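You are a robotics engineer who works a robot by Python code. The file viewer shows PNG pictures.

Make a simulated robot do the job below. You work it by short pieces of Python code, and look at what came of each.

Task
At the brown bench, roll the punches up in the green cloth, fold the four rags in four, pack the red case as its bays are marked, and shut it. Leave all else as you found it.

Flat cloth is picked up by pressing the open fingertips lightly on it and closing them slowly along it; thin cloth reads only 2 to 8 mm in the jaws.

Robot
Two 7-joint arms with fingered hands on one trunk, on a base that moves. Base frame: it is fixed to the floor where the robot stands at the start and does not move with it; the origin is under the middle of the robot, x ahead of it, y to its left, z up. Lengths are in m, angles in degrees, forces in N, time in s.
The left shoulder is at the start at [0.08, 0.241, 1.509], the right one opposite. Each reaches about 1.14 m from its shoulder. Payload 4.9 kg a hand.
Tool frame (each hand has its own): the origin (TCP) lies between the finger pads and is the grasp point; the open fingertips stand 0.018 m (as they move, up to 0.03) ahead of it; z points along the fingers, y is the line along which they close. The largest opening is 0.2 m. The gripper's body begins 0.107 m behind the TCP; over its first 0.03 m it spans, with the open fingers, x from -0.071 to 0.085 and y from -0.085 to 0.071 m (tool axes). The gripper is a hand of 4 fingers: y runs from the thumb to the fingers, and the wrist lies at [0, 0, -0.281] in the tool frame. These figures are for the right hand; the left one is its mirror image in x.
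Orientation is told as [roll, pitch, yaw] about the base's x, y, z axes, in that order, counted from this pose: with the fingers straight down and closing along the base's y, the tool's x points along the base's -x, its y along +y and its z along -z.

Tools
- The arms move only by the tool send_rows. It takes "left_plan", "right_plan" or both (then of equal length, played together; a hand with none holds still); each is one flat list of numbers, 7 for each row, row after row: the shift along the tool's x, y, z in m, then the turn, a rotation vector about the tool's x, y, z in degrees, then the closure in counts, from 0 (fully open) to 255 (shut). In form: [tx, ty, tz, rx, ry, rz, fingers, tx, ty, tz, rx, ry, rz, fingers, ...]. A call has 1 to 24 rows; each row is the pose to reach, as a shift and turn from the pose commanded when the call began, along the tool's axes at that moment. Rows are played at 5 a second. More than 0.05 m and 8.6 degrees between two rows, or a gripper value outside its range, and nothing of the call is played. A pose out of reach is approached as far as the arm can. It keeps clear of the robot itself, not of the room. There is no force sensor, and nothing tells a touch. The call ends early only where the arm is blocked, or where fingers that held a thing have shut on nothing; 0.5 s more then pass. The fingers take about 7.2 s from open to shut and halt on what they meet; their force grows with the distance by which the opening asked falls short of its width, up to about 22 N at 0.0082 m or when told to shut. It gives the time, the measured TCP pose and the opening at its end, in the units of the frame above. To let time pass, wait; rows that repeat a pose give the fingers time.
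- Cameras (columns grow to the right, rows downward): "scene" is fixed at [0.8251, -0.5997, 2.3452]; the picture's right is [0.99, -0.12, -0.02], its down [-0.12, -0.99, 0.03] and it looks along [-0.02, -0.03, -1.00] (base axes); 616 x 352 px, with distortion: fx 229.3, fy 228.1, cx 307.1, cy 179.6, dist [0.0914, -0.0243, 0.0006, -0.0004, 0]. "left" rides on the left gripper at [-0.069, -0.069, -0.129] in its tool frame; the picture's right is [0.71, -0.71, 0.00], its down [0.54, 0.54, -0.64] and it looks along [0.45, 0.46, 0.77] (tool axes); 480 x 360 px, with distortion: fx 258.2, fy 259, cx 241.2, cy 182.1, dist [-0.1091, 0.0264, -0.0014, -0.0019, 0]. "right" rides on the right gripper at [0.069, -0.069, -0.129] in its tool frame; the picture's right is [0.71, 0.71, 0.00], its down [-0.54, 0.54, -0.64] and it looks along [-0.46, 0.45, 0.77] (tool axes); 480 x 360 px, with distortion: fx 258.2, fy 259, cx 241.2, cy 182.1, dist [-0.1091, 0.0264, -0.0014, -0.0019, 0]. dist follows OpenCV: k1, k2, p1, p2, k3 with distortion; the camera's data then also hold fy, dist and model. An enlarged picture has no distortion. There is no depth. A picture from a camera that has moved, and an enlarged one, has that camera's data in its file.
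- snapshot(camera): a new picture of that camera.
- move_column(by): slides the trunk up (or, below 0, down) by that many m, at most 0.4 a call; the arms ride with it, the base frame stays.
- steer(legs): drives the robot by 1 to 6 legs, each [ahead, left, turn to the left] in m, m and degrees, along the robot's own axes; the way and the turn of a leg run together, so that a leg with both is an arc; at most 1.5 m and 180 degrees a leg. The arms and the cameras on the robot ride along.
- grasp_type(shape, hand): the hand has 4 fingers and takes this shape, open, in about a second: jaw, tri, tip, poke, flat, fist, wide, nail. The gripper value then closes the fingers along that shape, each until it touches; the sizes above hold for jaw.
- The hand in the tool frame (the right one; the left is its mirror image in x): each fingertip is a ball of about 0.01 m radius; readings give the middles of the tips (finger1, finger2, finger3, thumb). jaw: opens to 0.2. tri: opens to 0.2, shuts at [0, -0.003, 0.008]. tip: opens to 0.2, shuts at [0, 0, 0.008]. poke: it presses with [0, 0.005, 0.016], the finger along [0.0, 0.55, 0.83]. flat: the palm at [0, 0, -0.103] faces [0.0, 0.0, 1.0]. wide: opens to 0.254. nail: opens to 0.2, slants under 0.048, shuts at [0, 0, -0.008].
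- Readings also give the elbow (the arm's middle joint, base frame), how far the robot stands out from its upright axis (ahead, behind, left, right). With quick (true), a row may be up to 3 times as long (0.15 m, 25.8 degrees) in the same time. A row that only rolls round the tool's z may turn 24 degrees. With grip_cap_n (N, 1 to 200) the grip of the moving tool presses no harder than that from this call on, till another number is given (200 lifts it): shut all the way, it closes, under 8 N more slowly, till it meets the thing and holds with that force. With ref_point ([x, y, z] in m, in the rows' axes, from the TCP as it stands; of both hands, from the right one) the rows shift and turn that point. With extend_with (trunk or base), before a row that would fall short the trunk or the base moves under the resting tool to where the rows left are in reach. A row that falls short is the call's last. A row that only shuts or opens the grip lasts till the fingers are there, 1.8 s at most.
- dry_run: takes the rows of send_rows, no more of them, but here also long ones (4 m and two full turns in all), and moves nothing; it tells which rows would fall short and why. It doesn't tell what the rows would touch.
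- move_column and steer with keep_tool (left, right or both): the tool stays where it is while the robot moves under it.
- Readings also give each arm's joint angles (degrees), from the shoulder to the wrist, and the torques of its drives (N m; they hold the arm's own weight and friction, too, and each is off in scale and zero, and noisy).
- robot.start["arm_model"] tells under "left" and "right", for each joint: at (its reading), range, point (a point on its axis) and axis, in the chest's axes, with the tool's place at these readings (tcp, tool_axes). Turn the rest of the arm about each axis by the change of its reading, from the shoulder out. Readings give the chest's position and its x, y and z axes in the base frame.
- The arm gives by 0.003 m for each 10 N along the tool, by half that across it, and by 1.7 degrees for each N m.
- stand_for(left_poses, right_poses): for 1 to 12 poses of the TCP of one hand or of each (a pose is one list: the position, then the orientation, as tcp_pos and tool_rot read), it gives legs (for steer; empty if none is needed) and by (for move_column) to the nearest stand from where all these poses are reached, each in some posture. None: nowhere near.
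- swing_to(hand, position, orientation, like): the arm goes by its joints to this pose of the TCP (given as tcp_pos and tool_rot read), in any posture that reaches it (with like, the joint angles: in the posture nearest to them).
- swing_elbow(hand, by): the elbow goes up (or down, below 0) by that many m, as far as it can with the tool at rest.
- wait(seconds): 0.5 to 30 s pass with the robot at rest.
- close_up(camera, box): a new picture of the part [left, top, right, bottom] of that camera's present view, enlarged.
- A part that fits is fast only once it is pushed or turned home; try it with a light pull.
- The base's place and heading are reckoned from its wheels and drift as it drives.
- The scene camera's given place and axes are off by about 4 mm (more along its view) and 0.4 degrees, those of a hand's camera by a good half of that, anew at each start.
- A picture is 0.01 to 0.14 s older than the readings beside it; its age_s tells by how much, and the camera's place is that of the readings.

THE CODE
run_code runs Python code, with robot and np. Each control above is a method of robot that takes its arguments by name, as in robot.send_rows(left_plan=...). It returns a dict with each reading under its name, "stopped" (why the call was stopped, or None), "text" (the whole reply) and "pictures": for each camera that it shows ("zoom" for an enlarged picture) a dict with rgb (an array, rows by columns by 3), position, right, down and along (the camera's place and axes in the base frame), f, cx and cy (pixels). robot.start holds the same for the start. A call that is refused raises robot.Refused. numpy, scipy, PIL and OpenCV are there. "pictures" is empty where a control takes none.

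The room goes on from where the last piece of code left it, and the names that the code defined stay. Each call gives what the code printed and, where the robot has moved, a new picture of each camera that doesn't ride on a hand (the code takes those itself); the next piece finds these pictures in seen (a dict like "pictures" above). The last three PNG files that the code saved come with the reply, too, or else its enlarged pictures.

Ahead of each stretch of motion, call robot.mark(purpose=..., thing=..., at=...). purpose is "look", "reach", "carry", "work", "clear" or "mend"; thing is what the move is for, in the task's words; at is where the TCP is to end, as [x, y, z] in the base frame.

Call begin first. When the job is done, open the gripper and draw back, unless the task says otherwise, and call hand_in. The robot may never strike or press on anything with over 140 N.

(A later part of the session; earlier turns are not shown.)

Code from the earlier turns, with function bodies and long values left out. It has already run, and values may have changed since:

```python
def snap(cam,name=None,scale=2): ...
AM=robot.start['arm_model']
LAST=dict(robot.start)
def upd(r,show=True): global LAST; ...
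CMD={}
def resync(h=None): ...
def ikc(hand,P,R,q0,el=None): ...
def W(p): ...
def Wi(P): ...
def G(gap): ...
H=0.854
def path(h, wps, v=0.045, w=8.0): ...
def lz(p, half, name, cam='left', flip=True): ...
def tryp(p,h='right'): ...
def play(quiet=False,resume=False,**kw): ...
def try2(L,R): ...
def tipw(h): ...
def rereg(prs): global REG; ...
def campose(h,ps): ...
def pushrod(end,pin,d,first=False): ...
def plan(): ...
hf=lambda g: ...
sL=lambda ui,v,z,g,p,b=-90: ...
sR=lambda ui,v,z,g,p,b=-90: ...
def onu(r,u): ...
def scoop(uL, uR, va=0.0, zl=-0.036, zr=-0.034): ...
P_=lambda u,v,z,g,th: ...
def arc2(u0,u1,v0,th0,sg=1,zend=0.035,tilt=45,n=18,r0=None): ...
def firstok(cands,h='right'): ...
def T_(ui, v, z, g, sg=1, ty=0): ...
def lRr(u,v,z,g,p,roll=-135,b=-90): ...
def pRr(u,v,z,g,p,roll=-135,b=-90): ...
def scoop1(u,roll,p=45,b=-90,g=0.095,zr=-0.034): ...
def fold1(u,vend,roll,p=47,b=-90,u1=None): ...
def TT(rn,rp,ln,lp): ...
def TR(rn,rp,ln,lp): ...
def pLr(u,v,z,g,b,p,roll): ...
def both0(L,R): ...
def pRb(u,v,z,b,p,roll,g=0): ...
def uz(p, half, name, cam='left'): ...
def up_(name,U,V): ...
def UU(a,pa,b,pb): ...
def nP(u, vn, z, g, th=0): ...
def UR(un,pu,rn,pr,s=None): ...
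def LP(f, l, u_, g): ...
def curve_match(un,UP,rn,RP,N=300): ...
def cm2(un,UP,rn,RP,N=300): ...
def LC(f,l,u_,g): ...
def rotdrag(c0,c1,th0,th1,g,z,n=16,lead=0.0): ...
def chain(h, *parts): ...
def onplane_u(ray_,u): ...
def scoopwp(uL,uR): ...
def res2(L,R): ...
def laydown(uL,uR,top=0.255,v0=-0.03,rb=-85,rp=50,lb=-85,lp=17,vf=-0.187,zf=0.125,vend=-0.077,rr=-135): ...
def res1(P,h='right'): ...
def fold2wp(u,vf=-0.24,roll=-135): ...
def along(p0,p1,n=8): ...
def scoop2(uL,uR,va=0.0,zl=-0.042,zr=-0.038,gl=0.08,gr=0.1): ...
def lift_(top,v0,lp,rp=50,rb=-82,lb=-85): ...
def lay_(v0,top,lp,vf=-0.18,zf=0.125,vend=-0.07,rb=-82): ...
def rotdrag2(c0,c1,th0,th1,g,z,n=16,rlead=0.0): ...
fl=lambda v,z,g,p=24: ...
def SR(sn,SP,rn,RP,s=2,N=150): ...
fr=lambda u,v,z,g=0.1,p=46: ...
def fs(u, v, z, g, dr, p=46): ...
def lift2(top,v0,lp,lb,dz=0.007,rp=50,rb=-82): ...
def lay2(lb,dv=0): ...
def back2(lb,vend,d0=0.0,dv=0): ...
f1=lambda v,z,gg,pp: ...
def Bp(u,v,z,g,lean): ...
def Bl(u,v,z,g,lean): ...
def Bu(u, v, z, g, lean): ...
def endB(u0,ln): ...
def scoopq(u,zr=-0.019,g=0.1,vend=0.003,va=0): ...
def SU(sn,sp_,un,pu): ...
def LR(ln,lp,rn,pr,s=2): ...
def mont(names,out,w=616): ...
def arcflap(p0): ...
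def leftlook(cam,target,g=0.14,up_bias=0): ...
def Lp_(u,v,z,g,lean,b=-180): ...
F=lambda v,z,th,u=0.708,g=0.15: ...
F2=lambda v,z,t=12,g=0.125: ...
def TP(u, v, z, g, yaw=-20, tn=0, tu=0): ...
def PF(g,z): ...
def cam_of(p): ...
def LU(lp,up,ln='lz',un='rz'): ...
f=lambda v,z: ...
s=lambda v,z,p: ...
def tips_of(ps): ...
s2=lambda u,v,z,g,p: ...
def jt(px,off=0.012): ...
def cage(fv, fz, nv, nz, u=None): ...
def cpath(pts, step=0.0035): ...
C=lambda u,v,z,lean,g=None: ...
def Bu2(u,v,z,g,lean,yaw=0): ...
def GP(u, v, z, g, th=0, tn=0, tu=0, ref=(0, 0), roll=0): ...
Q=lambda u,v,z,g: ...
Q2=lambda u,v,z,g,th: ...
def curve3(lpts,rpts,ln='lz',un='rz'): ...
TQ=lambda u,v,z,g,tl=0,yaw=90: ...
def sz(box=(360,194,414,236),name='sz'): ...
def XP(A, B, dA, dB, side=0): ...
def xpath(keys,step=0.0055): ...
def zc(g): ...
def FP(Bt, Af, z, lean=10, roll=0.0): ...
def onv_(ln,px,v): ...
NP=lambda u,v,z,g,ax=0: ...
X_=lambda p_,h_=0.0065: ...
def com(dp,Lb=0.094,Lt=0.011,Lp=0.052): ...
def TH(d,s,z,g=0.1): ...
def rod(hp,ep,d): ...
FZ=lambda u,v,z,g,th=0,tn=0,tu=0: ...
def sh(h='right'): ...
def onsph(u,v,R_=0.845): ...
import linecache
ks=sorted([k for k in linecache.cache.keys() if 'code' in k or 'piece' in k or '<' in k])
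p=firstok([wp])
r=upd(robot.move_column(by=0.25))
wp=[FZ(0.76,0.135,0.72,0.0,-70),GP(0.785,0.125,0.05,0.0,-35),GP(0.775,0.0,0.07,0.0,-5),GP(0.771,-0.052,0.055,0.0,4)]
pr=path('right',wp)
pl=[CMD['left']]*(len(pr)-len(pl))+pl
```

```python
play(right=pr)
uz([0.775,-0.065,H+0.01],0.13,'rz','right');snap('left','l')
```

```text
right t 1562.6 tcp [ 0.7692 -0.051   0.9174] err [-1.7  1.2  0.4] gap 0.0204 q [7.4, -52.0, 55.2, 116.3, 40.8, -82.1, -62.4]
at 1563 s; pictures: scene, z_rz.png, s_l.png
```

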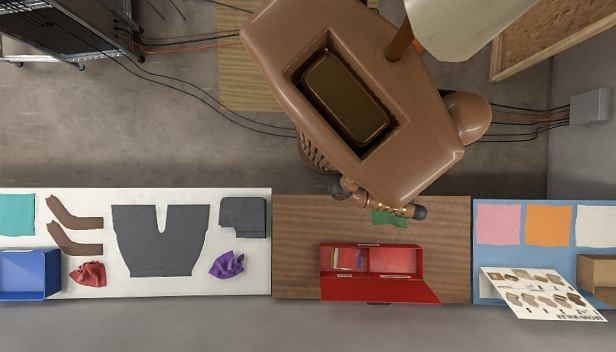

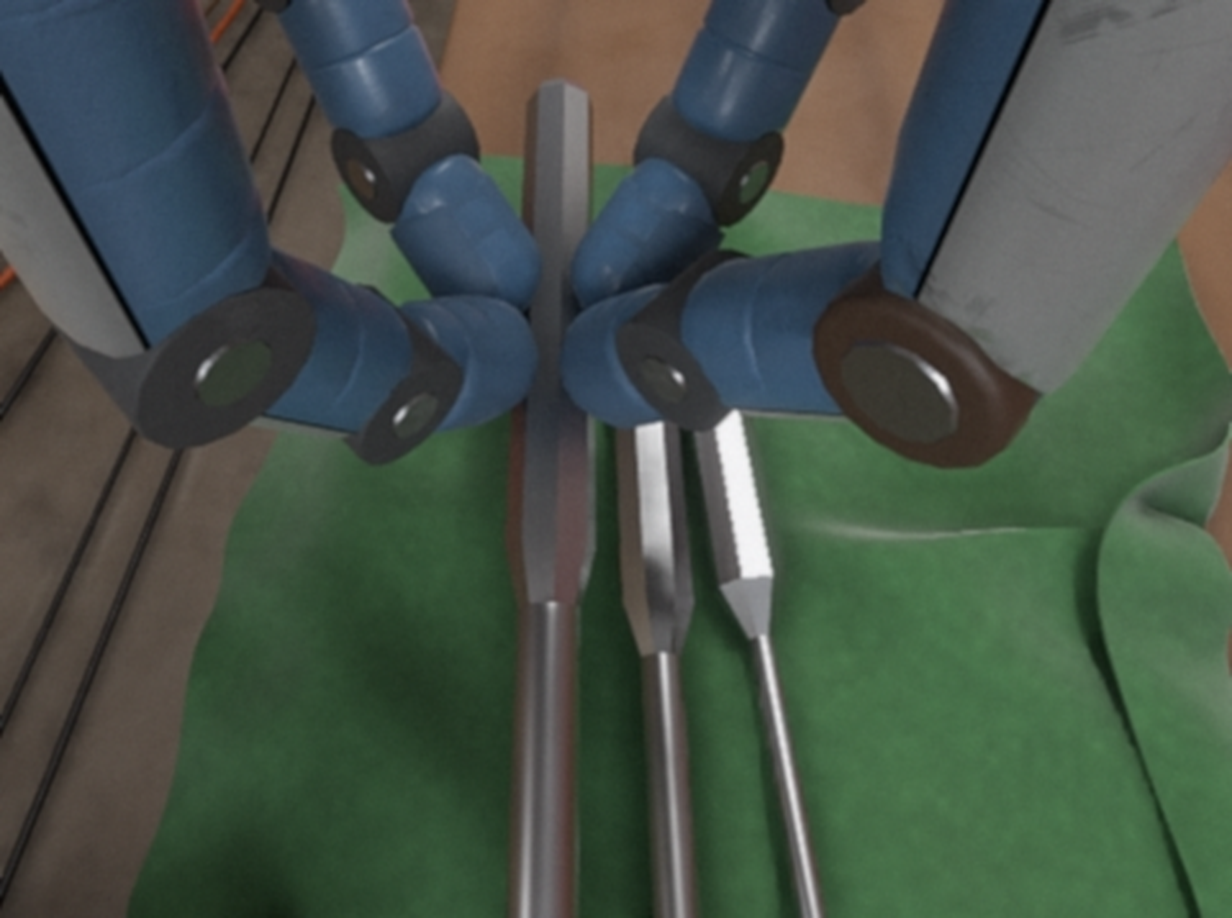

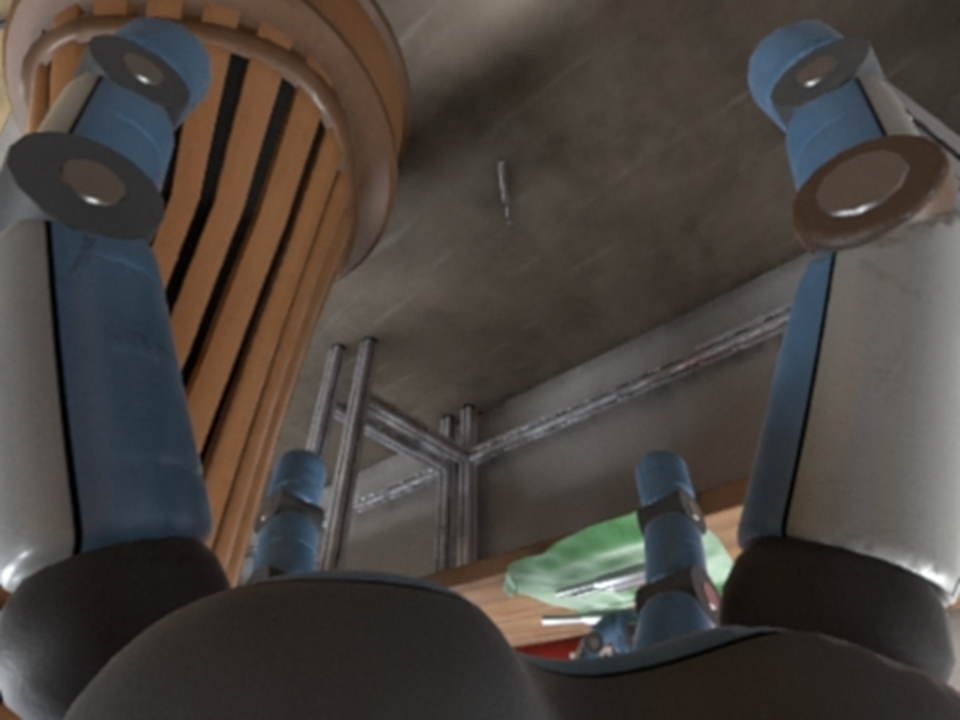

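```python
for nm,ps,h in [('near',[(648,430),(657,605),(662,655),(671,900)],0.006),('far',[(718,420),(746,583),(760,635),(806,900)],0.006),('held',[(559,100),(553,550),(551,600),(545,900)],0.050)]:
    print(nm,[X_(p_,h).round(4).tolist() for p_ in ps])
```

```text
near [[0.7802, -0.0747], [0.7399, -0.0766], [0.7302, -0.0776], [0.6905, -0.0788]]
far [[0.784, -0.0909], [0.7458, -0.0949], [0.7354, -0.097], [0.6922, -0.1014]]
held [[0.8428, -0.0496], [0.7311, -0.0559], [0.723, -0.0562], [0.6846, -0.0581]]
at 1563 s; pictures: none, as the robot has not moved
```

```python
wp=[(GP(0.774,-0.0555,0.032,0.0,3.5,20),3),(GP(0.774,-0.0562,0.0185,0.0,3.5,22),2)]
p=firstok([wp]);print(tips_of([p[-1][0],p[-1][1],G(0.0204)]).round(4))
play(right=p)
uz([0.775,-0.065,H+0.01],0.11,'rz','right')
```

```text
cand 0 5
[[ 0.7593 -0.0442  0.0133]
 [ 0.7871 -0.0425  0.0133]
 [ 0.7887 -0.0682  0.0237]
 [ 0.7609 -0.0699  0.0237]]
right t 1564.0 tcp [ 0.7725 -0.0519  0.8816] err [-1.2  1.4  1.7] gap 0.0207 q [12.3, -49.7, 39.2, 118.5, 7.0, -75.5, -48.2]
at 1564 s; pictures: scene, z_rz.png
```

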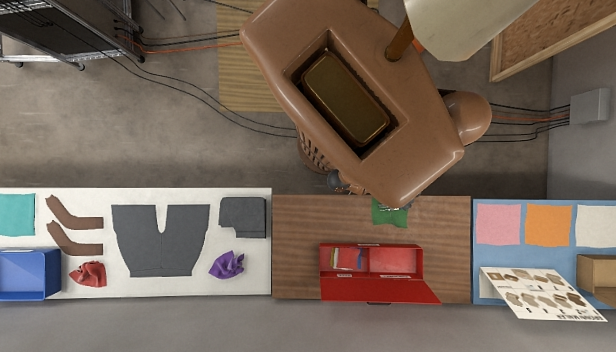

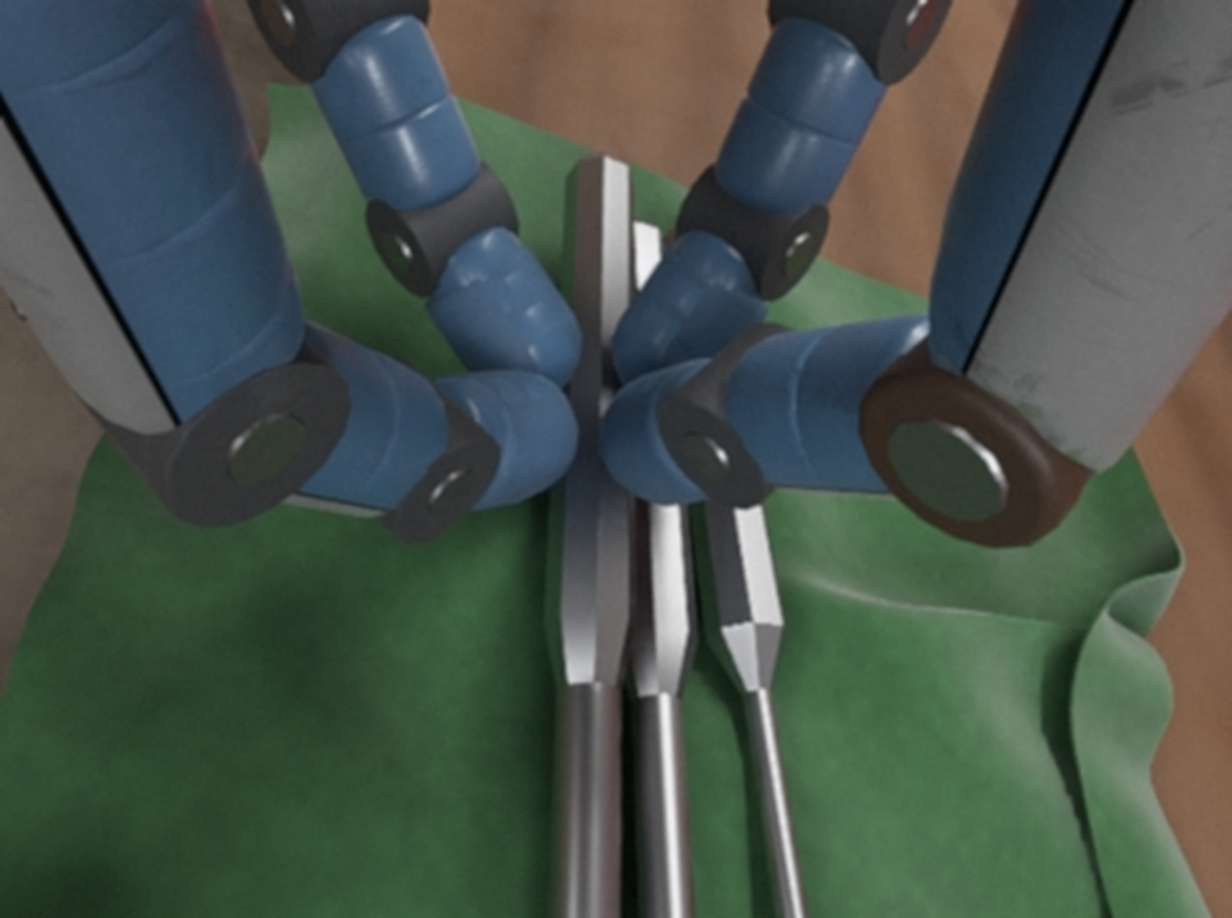

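```python
play(right=[GP(0.774,-0.0562,0.0195,0.033,3.5,22)])
uz([0.775,-0.065,H+0.01],0.11,'rz','right')
print(np.array(AM['right']['range']))
wp=[(GP(0.776,-0.045,0.06,0.04,5,15),2),GP(0.785,0.125,0.05,0.04,10),FZ(0.76,0.135,0.72,0.04,25),FZ(0.72,0.13,0.475,0.04,40)]
pr=path('right',wp);print(len(pr),tryp(pr))
q=np.array(LAST['right_joint angles'])
for ps in pr[::2]+[pr[-1]]:
    q,e,a,E=ikc('right',ps[0],ps[1],q);print(q.round(),round(e,3),E.round(3))
for u_,v_ in [(0.65,0.04),(0.65,-0.055)]:
    z_=1.579-np.sqrt(0.845**2-(u_-0.633)**2-(v_-0.307)**2)-0.292
    ps=FZ(u_,v_,z_,0.04,56.5);q,e,a,E=ikc('right',ps[0],ps[1],q);print(z_,q.round(),round(e,3),E.round(3))
```

```text
right t 1564.9 tcp [ 0.7717 -0.0521  0.882 ] err [-2.   1.3  1.1] gap 0.0336 q [12.4, -49.8, 39.2, 118.6, 7.2, -75.3, -48.3]
[[-107.  107.]
 [ -66.  124.]
 [-147.  147.]
 [   2.  147.]
 [-164.  164.]
 [-115.  115.]
 [-172.  172.]]
17 True
[ 10. -50.  44. 119.  15. -77. -52.] 0.0 [0.399 0.109 1.272]
[ 10. -51.  44. 123.  23. -82. -54.] 0.0 [0.396 0.105 1.277]
[ 10. -50.  39. 127.  26. -84. -52.] 0.0 [0.399 0.113 1.269]
[ 10. -49.  34. 123.  26. -80. -54.] 0.0 [0.406 0.116 1.262]
[  8. -48.  30. 113.  24. -71. -59.] 0.0 [0.419 0.113 1.253]
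[  5. -45.  27. 101.  22. -62. -64.] 0.0 [0.442 0.113 1.238]
[  1. -40.  26.  86.  22. -51. -69.] 0.0 [0.475 0.12  1.215]
[ -4. -33.  27.  67.  24. -40. -76.] 0.0 [0.525 0.135 1.187]
[-18. -22.  36.  39.  35. -24. -92.] 0.0 [0.612 0.172 1.154]
[-18. -22.  36.  39.  35. -24. -92.] 0.0 [0.612 0.172 1.154]
0.48547208407941284 [ -19.  -28.   36.   33.   61.  -19. -133.] 0.0 [0.595 0.134 1.171]
0.5236573508574278 [ -23.  -33.   45.   33.   72.  -25. -147.] 0.0 [0.592 0.091 1.192]
at 1565 s; pictures: scene, z_rz.png
```

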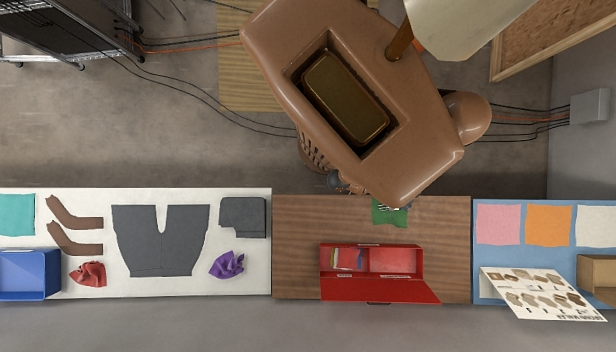

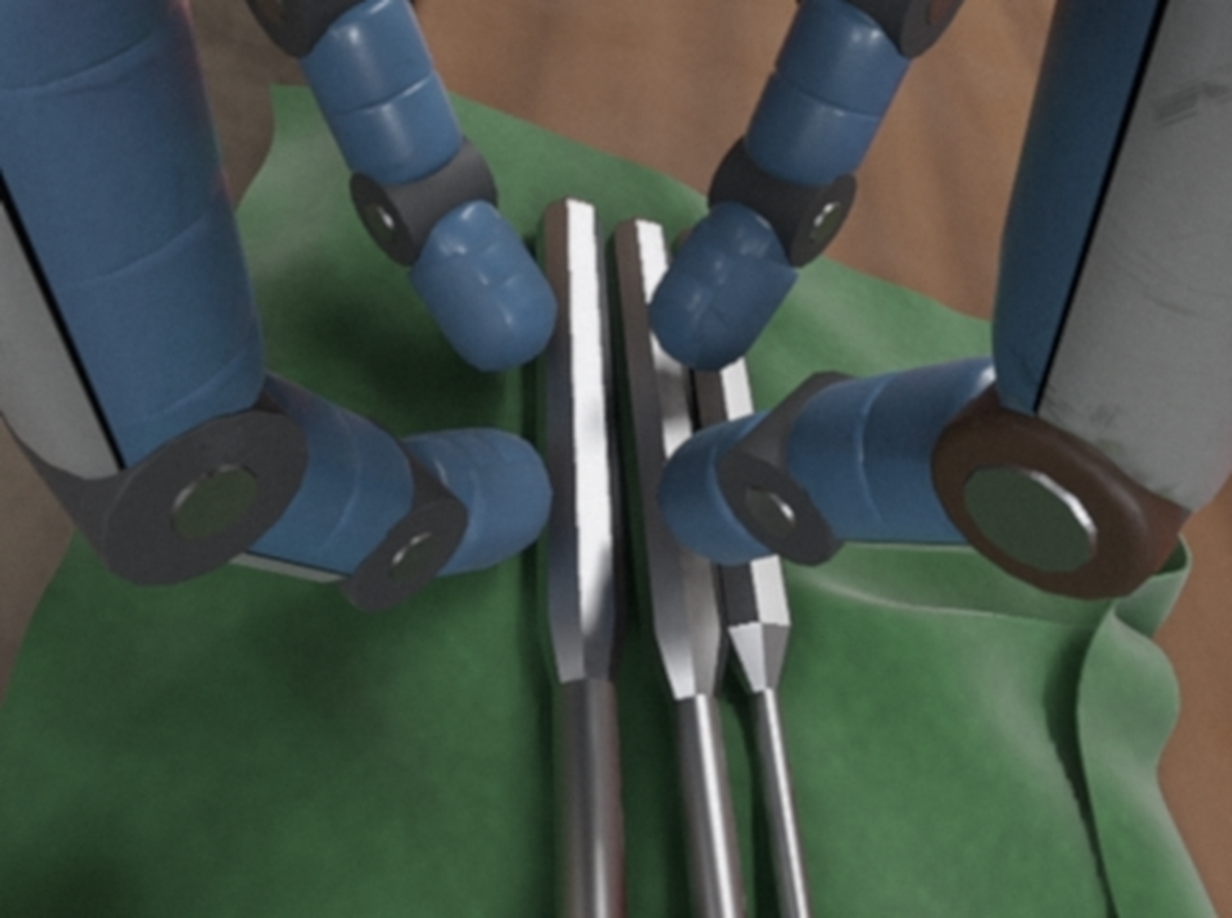

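```python
robot.mark(purpose='mend',thing='fetch the second fallen punch from the floor',at=W([0.650,-0.055,0.019]).tolist())
play(right=pr[:3],resume=True,quiet=True);uz([0.765,-0.085,H+0.01],0.16,'rz0','right')
play(right=pr[3:],resume=True);print(sh()[[1,3,5]].round(3))
r=upd(robot.move_column(by=-0.25));resync();print(r['stopped'],sh()[[1,3,5]].round(3),Wi(LAST['right_tcp_pos']).round(3))
S0=sh()[1]
print(onsph(0.65,-0.055))
lz([0.64,-0.07,0.02],0.18,'lz')
```

```text
right t 1569.5 tcp [0.7186 0.1312 0.4832] err [-1.2  1.4  0.2] gap 0.0396 q [-15.3, -23.4, 32.6, 41.8, 30.8, -24.6, -86.3]
[[0.633 0.307 1.579]
 [0.574 0.168 1.157]
 [0.716 0.139 0.768]]
None [[0.632 0.307 1.329]
 [0.571 0.171 0.906]
 [0.715 0.14  0.518]] [0.718 0.131 0.234]
0.27429557768823326
at 1573 s; pictures: scene, z_rz0.png, z_lz.png
```

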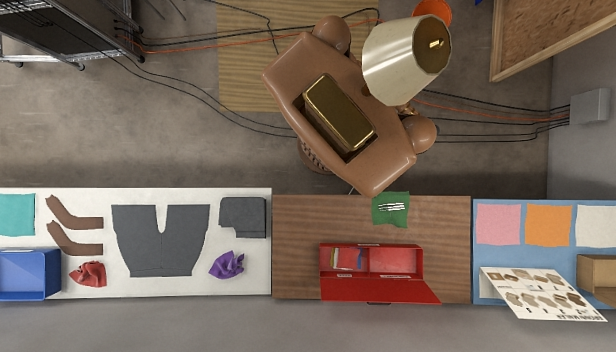

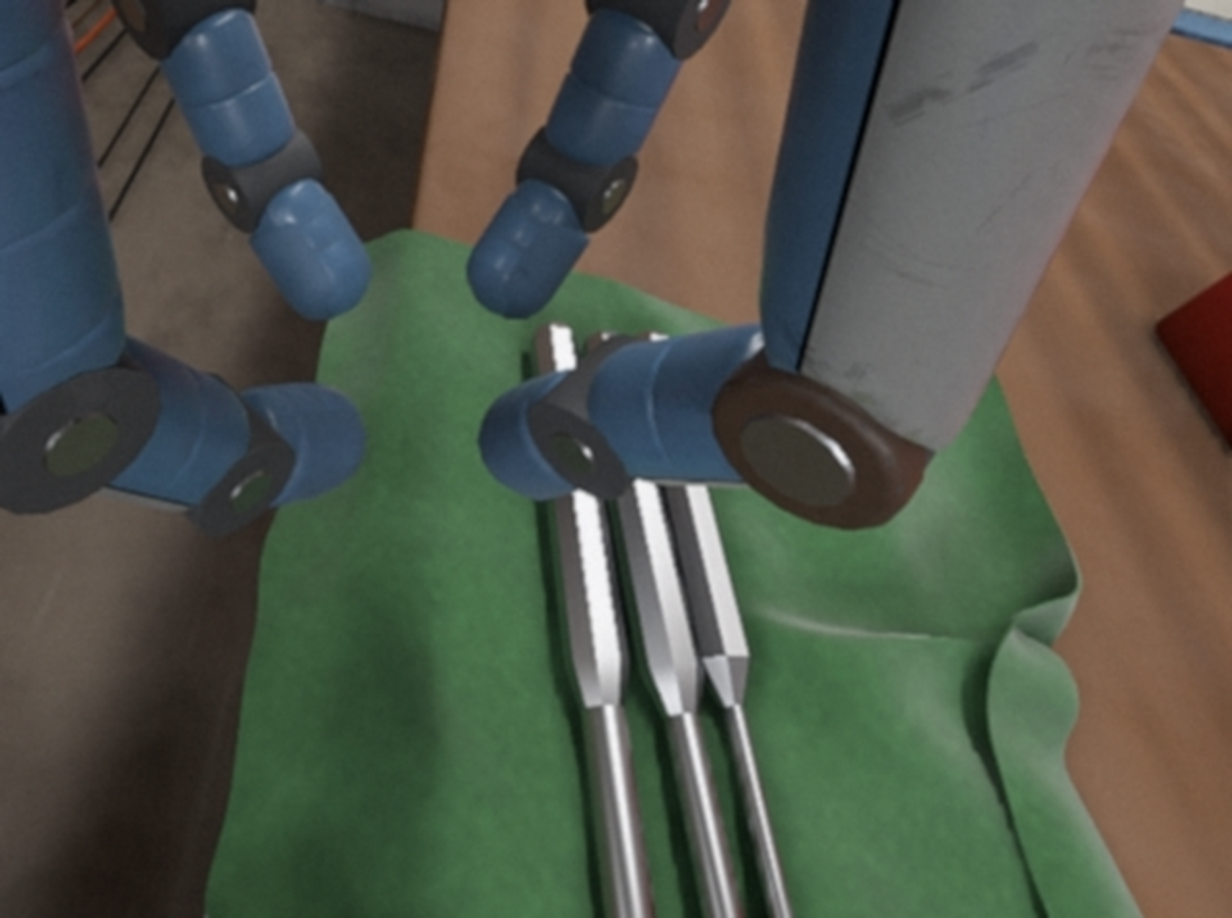

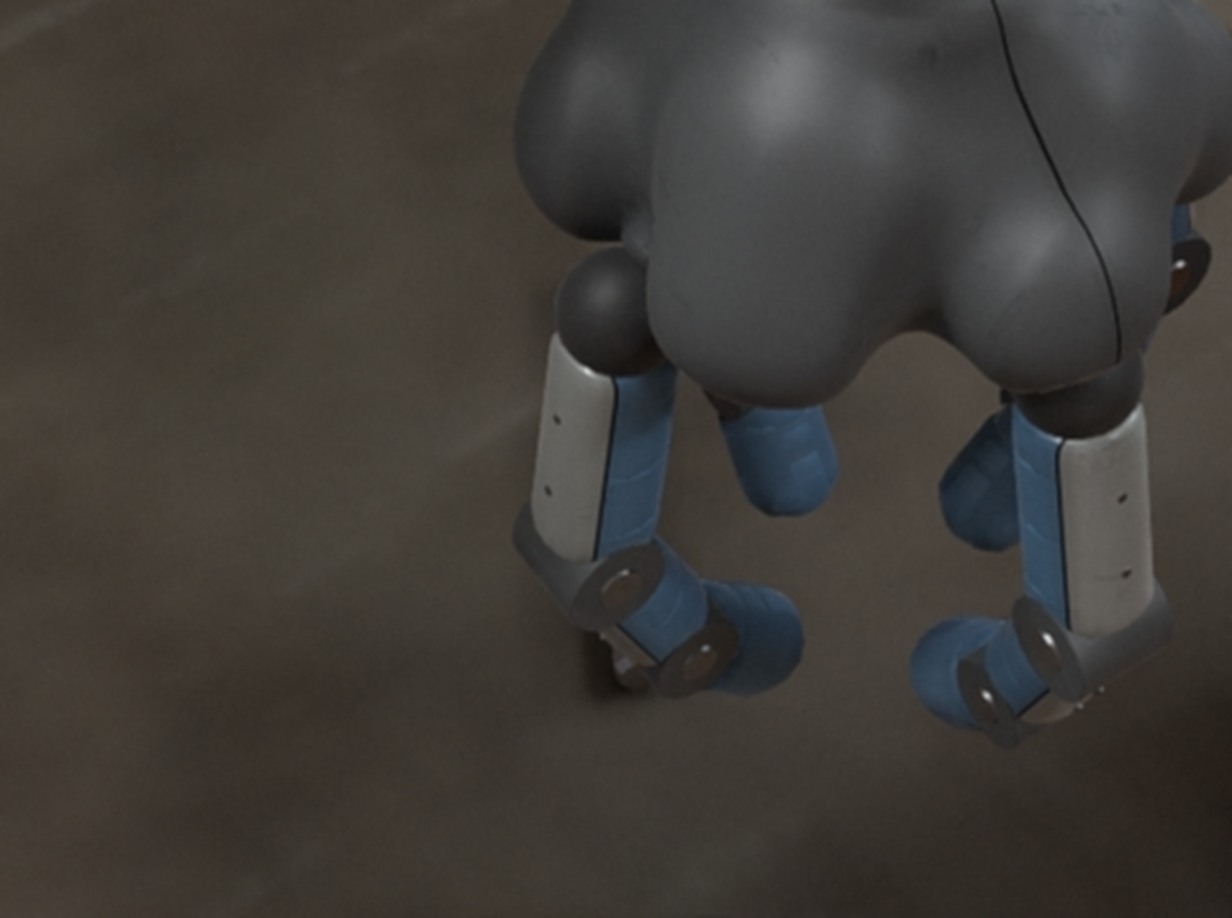

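```python
print(LAST['stands out'])
for u_,v_,z_ in [(0.67,0.03,0.30),(0.67,0.05,0.31),(0.66,0.0,0.28),(0.65,-0.055,0.31),(0.65,-0.055,0.276)]:
    q=np.array(LAST['right_joint angles'])
    for ps in path('right',[FZ(u_,v_,z_,0.04,56.5)]):
        q,e,a,E=ikc('right',ps[0],ps[1],q)
    wr=np.array([u_,v_+0.008,z_+0.293]);s=(0.82-wr[2])/(E[2]-wr[2])
    print((u_,v_,z_),q.round(),round(e,3),E.round(3),'v at bench',round(wr[1]+s*(E[1]-wr[1]),3))
```

```text
[0.48, 0.3, 0.35, 0.49]
(0.67, 0.03, 0.3) [ -18.  -42.   26.   58.   44.  -26. -102.] 0.0 [0.543 0.062 0.973] v at bench 0.052
(0.67, 0.05, 0.31) [-15. -43.  25.  63.  38. -29. -97.] 0.0 [0.527 0.064 0.977] v at bench 0.061
(0.66, 0.0, 0.28) [ -22.  -39.   29.   47.   58.  -22. -116.] 0.0 [0.568 0.069 0.961] v at bench 0.047
(0.65, -0.055, 0.31) [ -22.  -43.   32.   49.   66.  -24. -126.] 0.0 [0.554 0.043 0.983] v at bench 0.004
(0.65, -0.055, 0.276) [ -24.  -35.   42.   34.   75.  -24. -145.] 0.0 [0.591 0.085 0.947] v at bench 0.04
at 1573 s; pictures: none, as the robot has not moved
```

```python
z1=onsph(0.70,0.06,0.843);print(z1)
p=firstok([[FZ(0.70,0.06,z1,0.04,52)]]);play(right=p,resume=True);print(sh()[[1,3,5]].round(3))
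r=upd(robot.move_column(by=-0.195));resync();print(r['stopped'],sh()[[1,3,5]].round(3),Wi(LAST['right_tcp_pos']).round(3))
S0=sh()[1];z2=onsph(0.65,-0.055,0.845);print(z2)
snap('right','r')
```

```text
0.23439778908097814
cand 0 2
right t 1574.0 tcp [0.7007 0.0597 0.2416] err [ 0.7 -0.3 -0.8] gap 0.0396 q [-25.6, -28.6, 33.7, 38.1, 49.4, -20.3, -107.3]
[[0.632 0.307 1.329]
 [0.585 0.123 0.922]
 [0.697 0.067 0.527]]
None [[0.632 0.307 1.134]
 [0.583 0.125 0.727]
 [0.696 0.068 0.332]] [0.7   0.06  0.047]
0.07920258526919116
at 1577 s; pictures: scene, s_r.png
```

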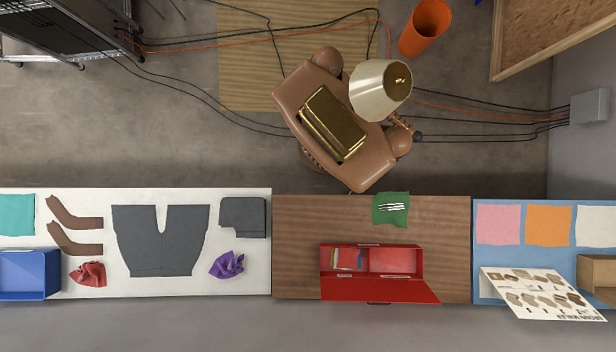

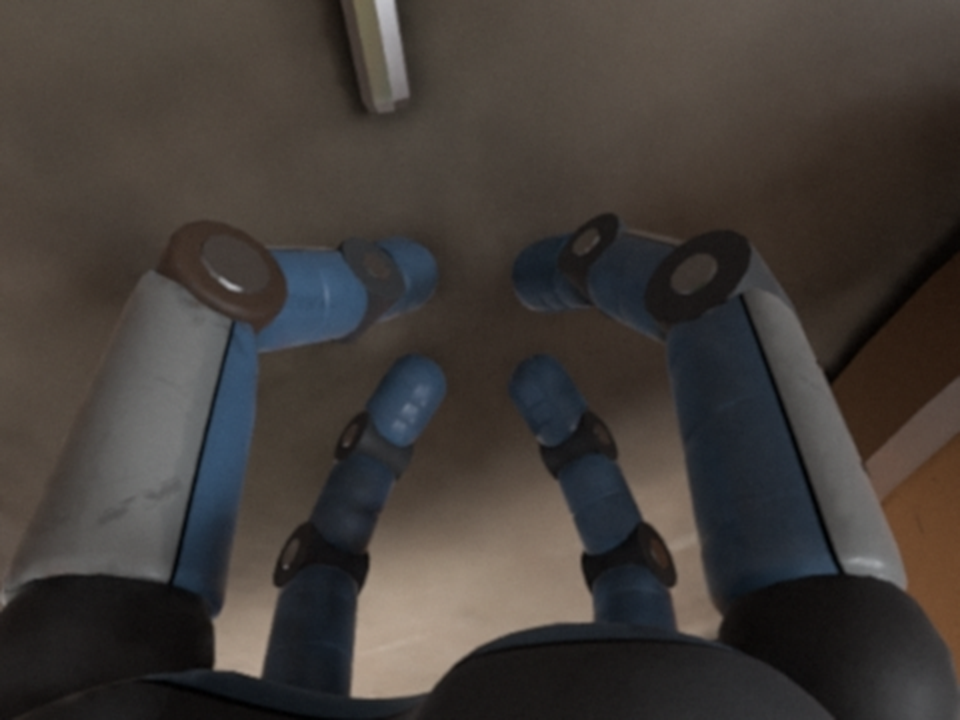

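```python
uz((0.68,-0.02,0.006),0.10,'rz','right')
pic=robot.snapshot(camera='right')['pictures']['right']
p=firstok([[FZ(0.65,-0.055,z2,0.04,56.5)]]);play(right=p,resume=True);print(sh()[[1,3,5]].round(3))
uz((0.645,-0.063,0.006),0.11,'rz','right')
```

```text
cand 0 3
right t 1578.1 tcp [ 0.6505 -0.0553  0.0871] err [ 0.4 -0.4 -0.1] gap 0.0396 q [-25.1, -37.9, 33.2, 38.7, 75.2, -20.2, -135.6]
[[ 0.632  0.307  1.134]
 [ 0.558  0.066  0.763]
 [ 0.647 -0.046  0.373]]
at 1578 s; pictures: scene, z_rz.png
```

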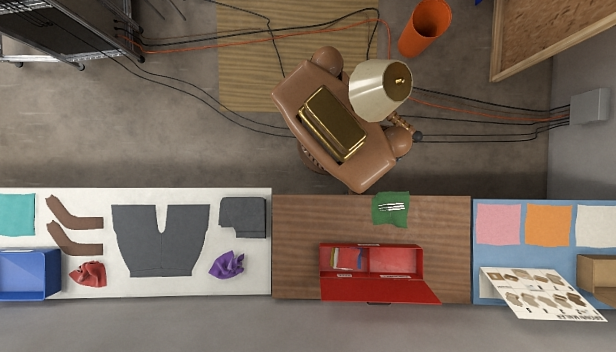

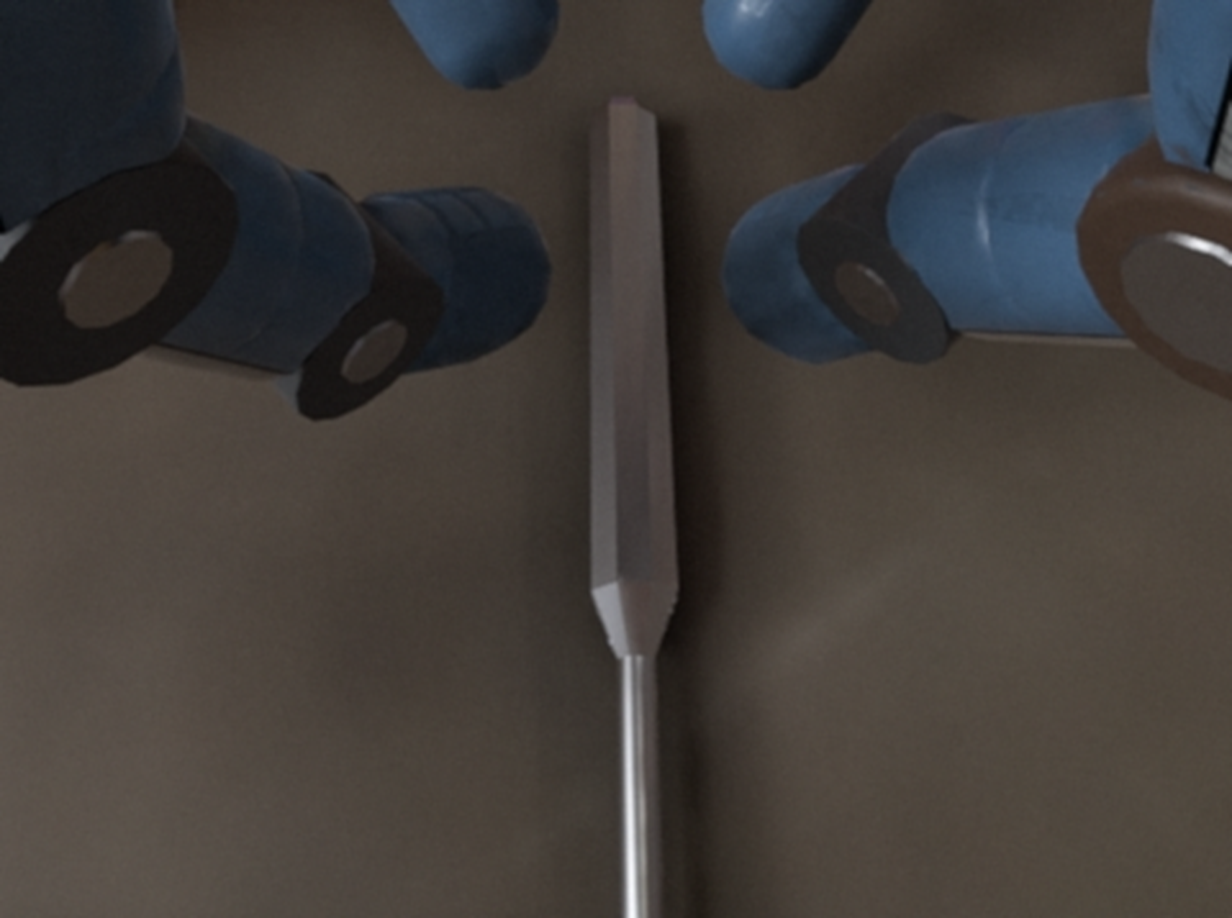

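```python
pts=np.array([X_(p_,0.0065-H) for p_ in [(623,118),(634,592),(635,655),(637,915)]]);print(pts)
d=(pts[-1]-pts[0]);d/=np.linalg.norm(d);thB=np.degrees(np.arctan2(-d[1],-d[0]));e2=np.array([-np.sin(np.radians(thB)),np.cos(np.radians(thB))])
gB=pts[1]-0.046*d+0.0036*e2;print(thB,gB,np.linalg.norm(pts[1]-pts[0]),(gB-[0.6505,-0.0553])@e2)
```

```text
[[ 0.6857 -0.0043]
 [ 0.6319 -0.0883]
 [ 0.6266 -0.0965]
 [ 0.6075 -0.1251]]
57.071356405026336 [ 0.6539 -0.0477] 0.09980723922932958 0.0012890508676912885
at 1578 s; pictures: none, as the robot has not moved
```

```python
upd(robot.move_column(by=-0.058));resync();print(Wi(np.array(LAST['right_tcp_pos'])))
p=firstok([[(FZ(gB[0],gB[1],0.014,0.038,thB),1),(FZ(gB[0],gB[1],0.0103,0.038,thB),1)]])
play(right=p)
uz((gB[0],gB[1],0.006),0.10,'rz','right')
```

```text
[ 0.6502 -0.0547  0.0294]
cand 0 2
right t 1580.2 tcp [ 0.6537 -0.0481  0.0196] err [-0.2 -0.3  1.3] gap 0.0381 q [-26.3, -35.2, 35.7, 34.5, 77.7, -20.1, -140.7]
at 1580 s; pictures: scene, z_rz.png
```

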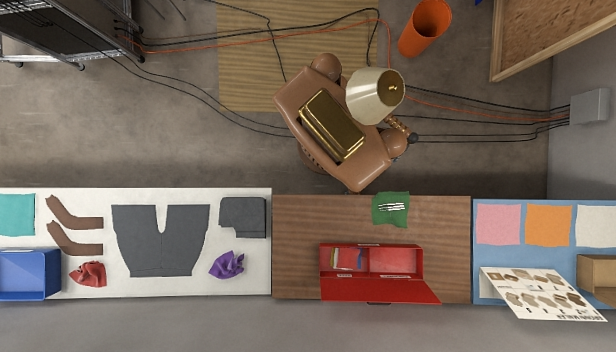

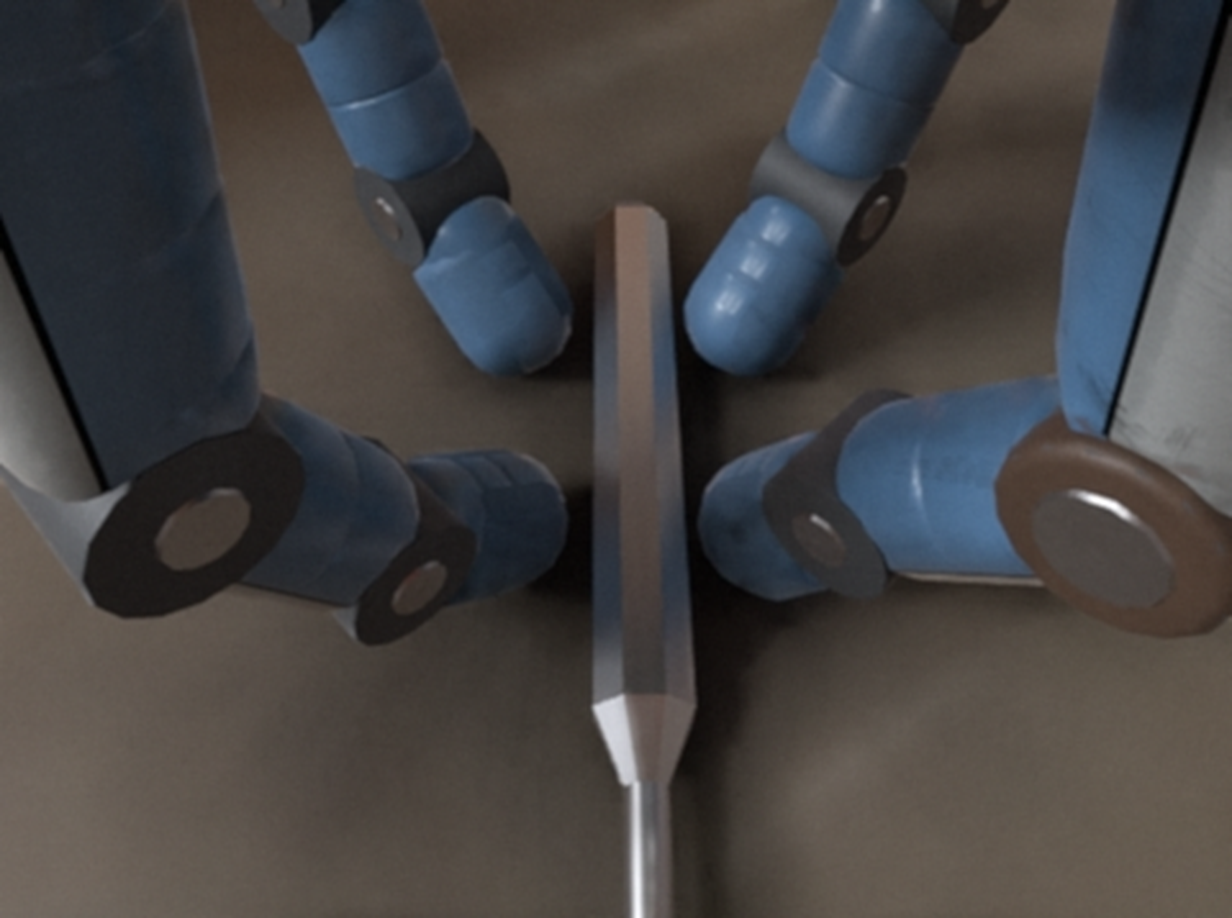

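```python
play(right=[FZ(gB[0],gB[1],0.0103,0.0,thB)],grip_cap_n=12)
robot.mark(purpose='carry',thing='fallen punch',at=list(W(np.array([0.782,-0.075,H+0.035]))))
p=firstok([[(FZ(gB[0],gB[1],0.02,0.0,thB),2),(FZ(0.67,-0.01,0.04,0.0,55),2)]])
play(right=p)
uz((0.67,-0.01,0.036),0.12,'rz','right')
```

```text
right t 1581.9 tcp [ 0.6533 -0.0489  0.0192] err [-0.7 -1.1  0.9] gap 0.024 q [-26.4, -35.2, 35.6, 34.4, 77.5, -19.9, -140.4]
cand 0 4
right t 1583.7 tcp [ 0.6701 -0.0102  0.0476] err [ 0.1 -0.2 -0.4] gap 0.0231 q [-20.6, -41.4, 28.7, 53.6, 49.8, -24.3, -107.0]
at 1584 s; pictures: scene, z_rz.png
```

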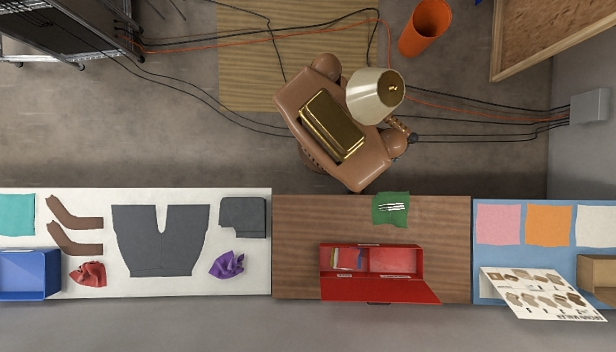

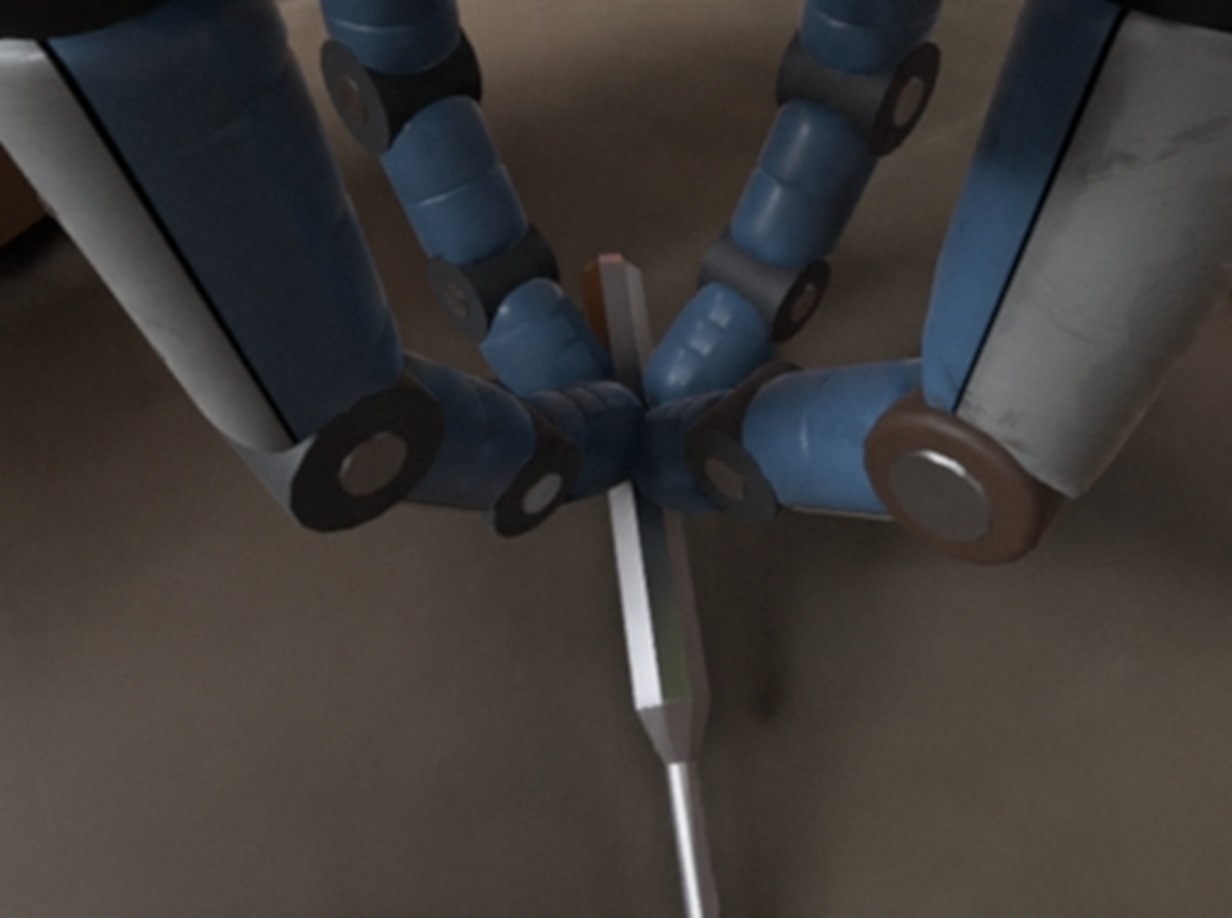

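```python
lz([0.665,-0.02,0.035],0.09,'lz');print(tipw('right')+[0,0,H] if True else '')
```

```text
[[ 0.6621 -0.0122  0.0462]
 [ 0.6642  0.0039  0.0421]
 [ 0.6853 -0.0111  0.0418]
 [ 0.673  -0.0236  0.0445]]
at 1584 s; pictures: z_lz.png
```

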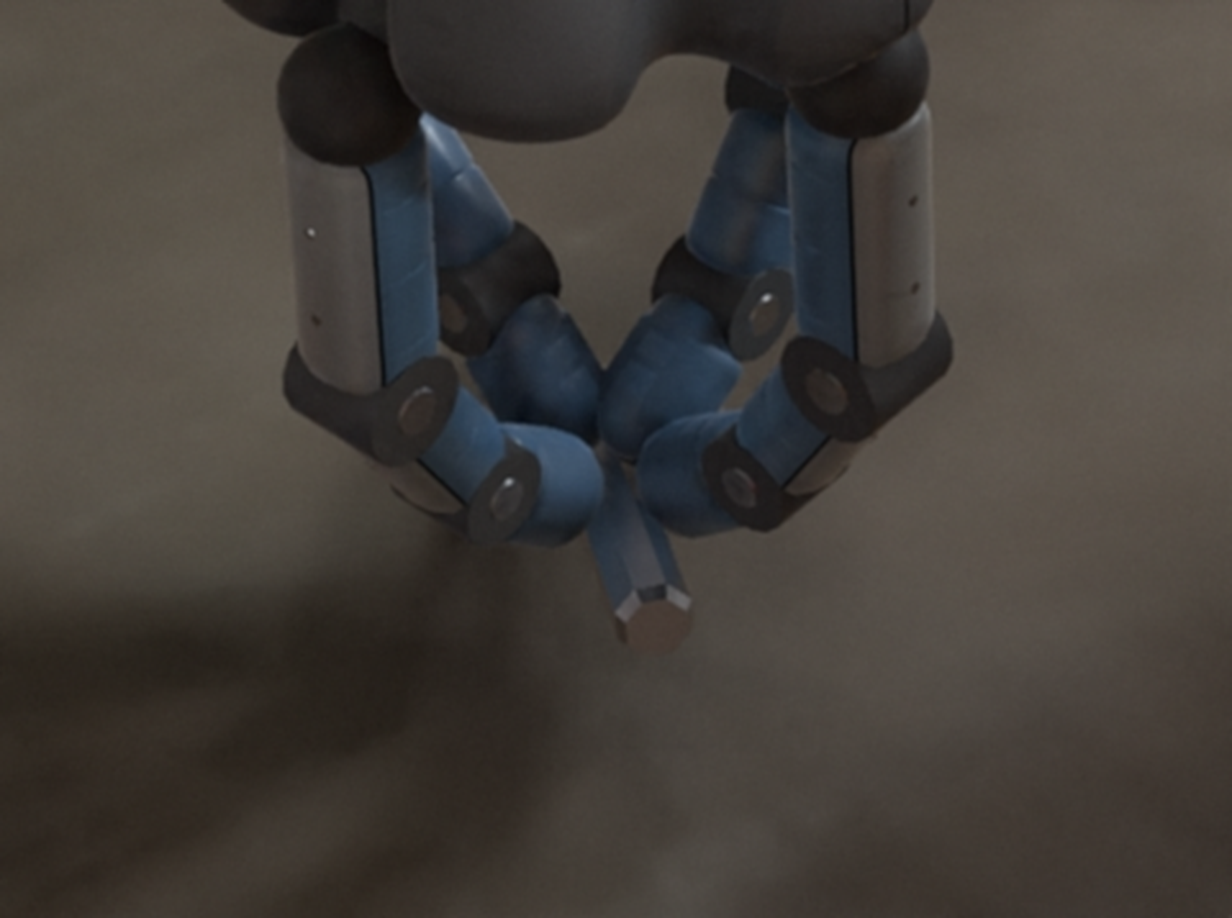

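```python
robot.mark(purpose='mend',thing='regrip the fallen punch',at=W([0.67,-0.01,0.018]).tolist())
p=firstok([[(FZ(0.668,-0.013,0.02,0.0,55),2),(FZ(0.668,-0.013,0.0135,0.0,55),1)]])
play(right=p,resume=True,quiet=True)
play(right=[FZ(0.668,-0.013,0.0135,0.042,55)],resume=True)
uz((0.668,-0.013,0.006),0.10,'rz','right')
```

```text
cand 0 3
right t 1586.0 tcp [ 0.6684 -0.0153  0.0215] err [ 0.1 -2.4  0. ] gap 0.0438 q [-25.6, -37.2, 29.6, 43.1, 60.2, -19.6, -115.6]
at 1586 s; pictures: scene, z_rz.png
```

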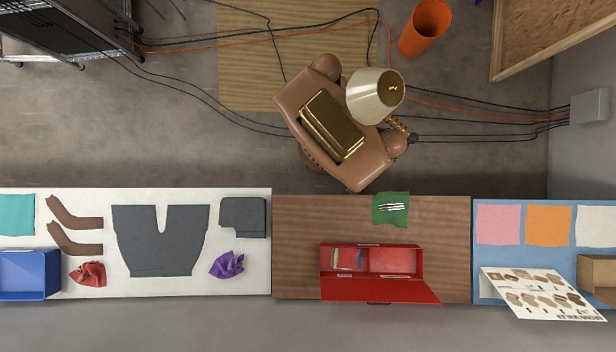

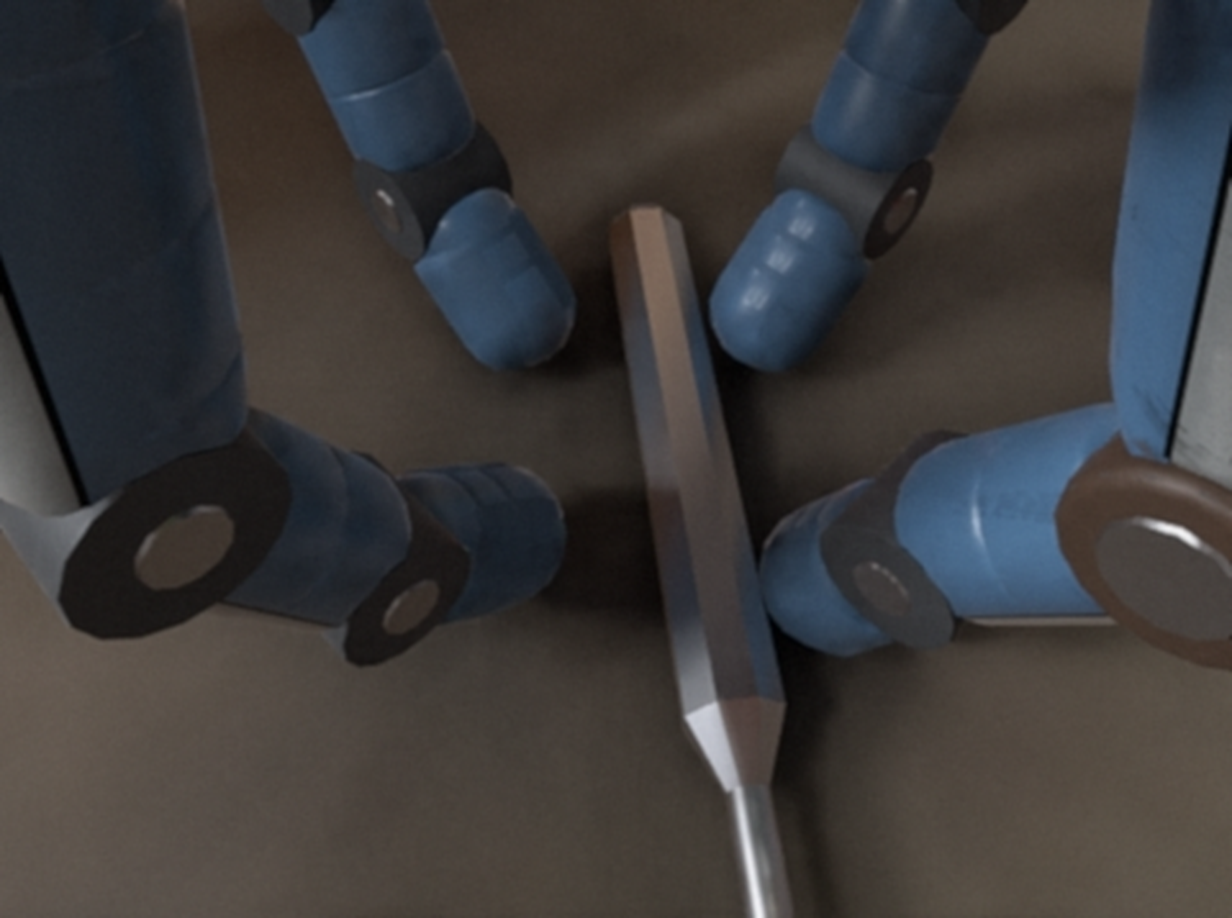

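```python
print(tipw('right')+[0,0,H]);print(tips_of(CMD['right'])+[0,0,H])
pts=np.array([X_(p_,0.0065-H) for p_ in [(646,228),(734,712),(750,792),(768,915)]]);print(pts)
d=(pts[-1]-pts[0]);d/=np.linalg.norm(d);thB=np.degrees(np.arctan2(-d[1],-d[0]));e2=np.array([-np.sin(np.radians(thB)),np.cos(np.radians(thB))])
gB=pts[1]-0.041*d+0.0024*e2;print(thB,gB,np.linalg.norm(pts[1]-pts[0]),(gB-[0.6684,-0.0153])@e2,(gB-[0.6684,-0.0153])@d)
for nm,p_ in [('f',(525,305)),('f',(765,300)),('n',(505,535)),('n',(828,575))]:print(X_(p_,0.0135-H))
```

```text
[[ 0.6381 -0.0209  0.0137]
 [ 0.663   0.0147  0.0128]
 [ 0.699  -0.0104  0.0136]
 [ 0.6746 -0.0524  0.011 ]]
[[ 0.638  -0.0183  0.0135]
 [ 0.6627  0.017   0.0135]
 [ 0.698  -0.0077  0.0135]
 [ 0.6733 -0.043   0.0135]]
[[ 0.7033  0.0283]
 [ 0.6557 -0.0604]
 [ 0.6506 -0.0702]
 [ 0.643  -0.0832]]
61.610698958157094 [ 0.6731 -0.0232] 0.10070082431766361 -0.007856964077836226 0.004726389607871194
[0.6689 0.0184]
[ 0.7059 -0.0056]
[ 0.6418 -0.0207]
[ 0.678 -0.054]
at 1586 s; pictures: none, as the robot has not moved
```

```python
gB=pts[1]-0.042*d+0.0036*e2;print(gB)
p=firstok([[(FZ(gB[0],gB[1],0.019,0.042,thB),2),(FZ(gB[0],gB[1],0.0095,0.038,thB),2)]])
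play(right=p,resume=True);print(tipw('right')+[0,0,H])
uz((gB[0],gB[1],0.006),0.10,'rz','right')
```

```text
[ 0.6725 -0.0217]
cand 0 4
right t 1587.3 tcp [ 0.6735 -0.0231  0.0177] err [ 0.9 -1.5  0.2] gap 0.0384 q [-29.2, -36.6, 29.9, 39.2, 70.3, -18.0, -129.3]
[[ 0.6519 -0.0296  0.0125]
 [ 0.6669 -0.0016  0.013 ]
 [ 0.6949 -0.0173  0.013 ]
 [ 0.6809 -0.0473  0.0125]]
at 1588 s; pictures: scene, z_rz.png
```

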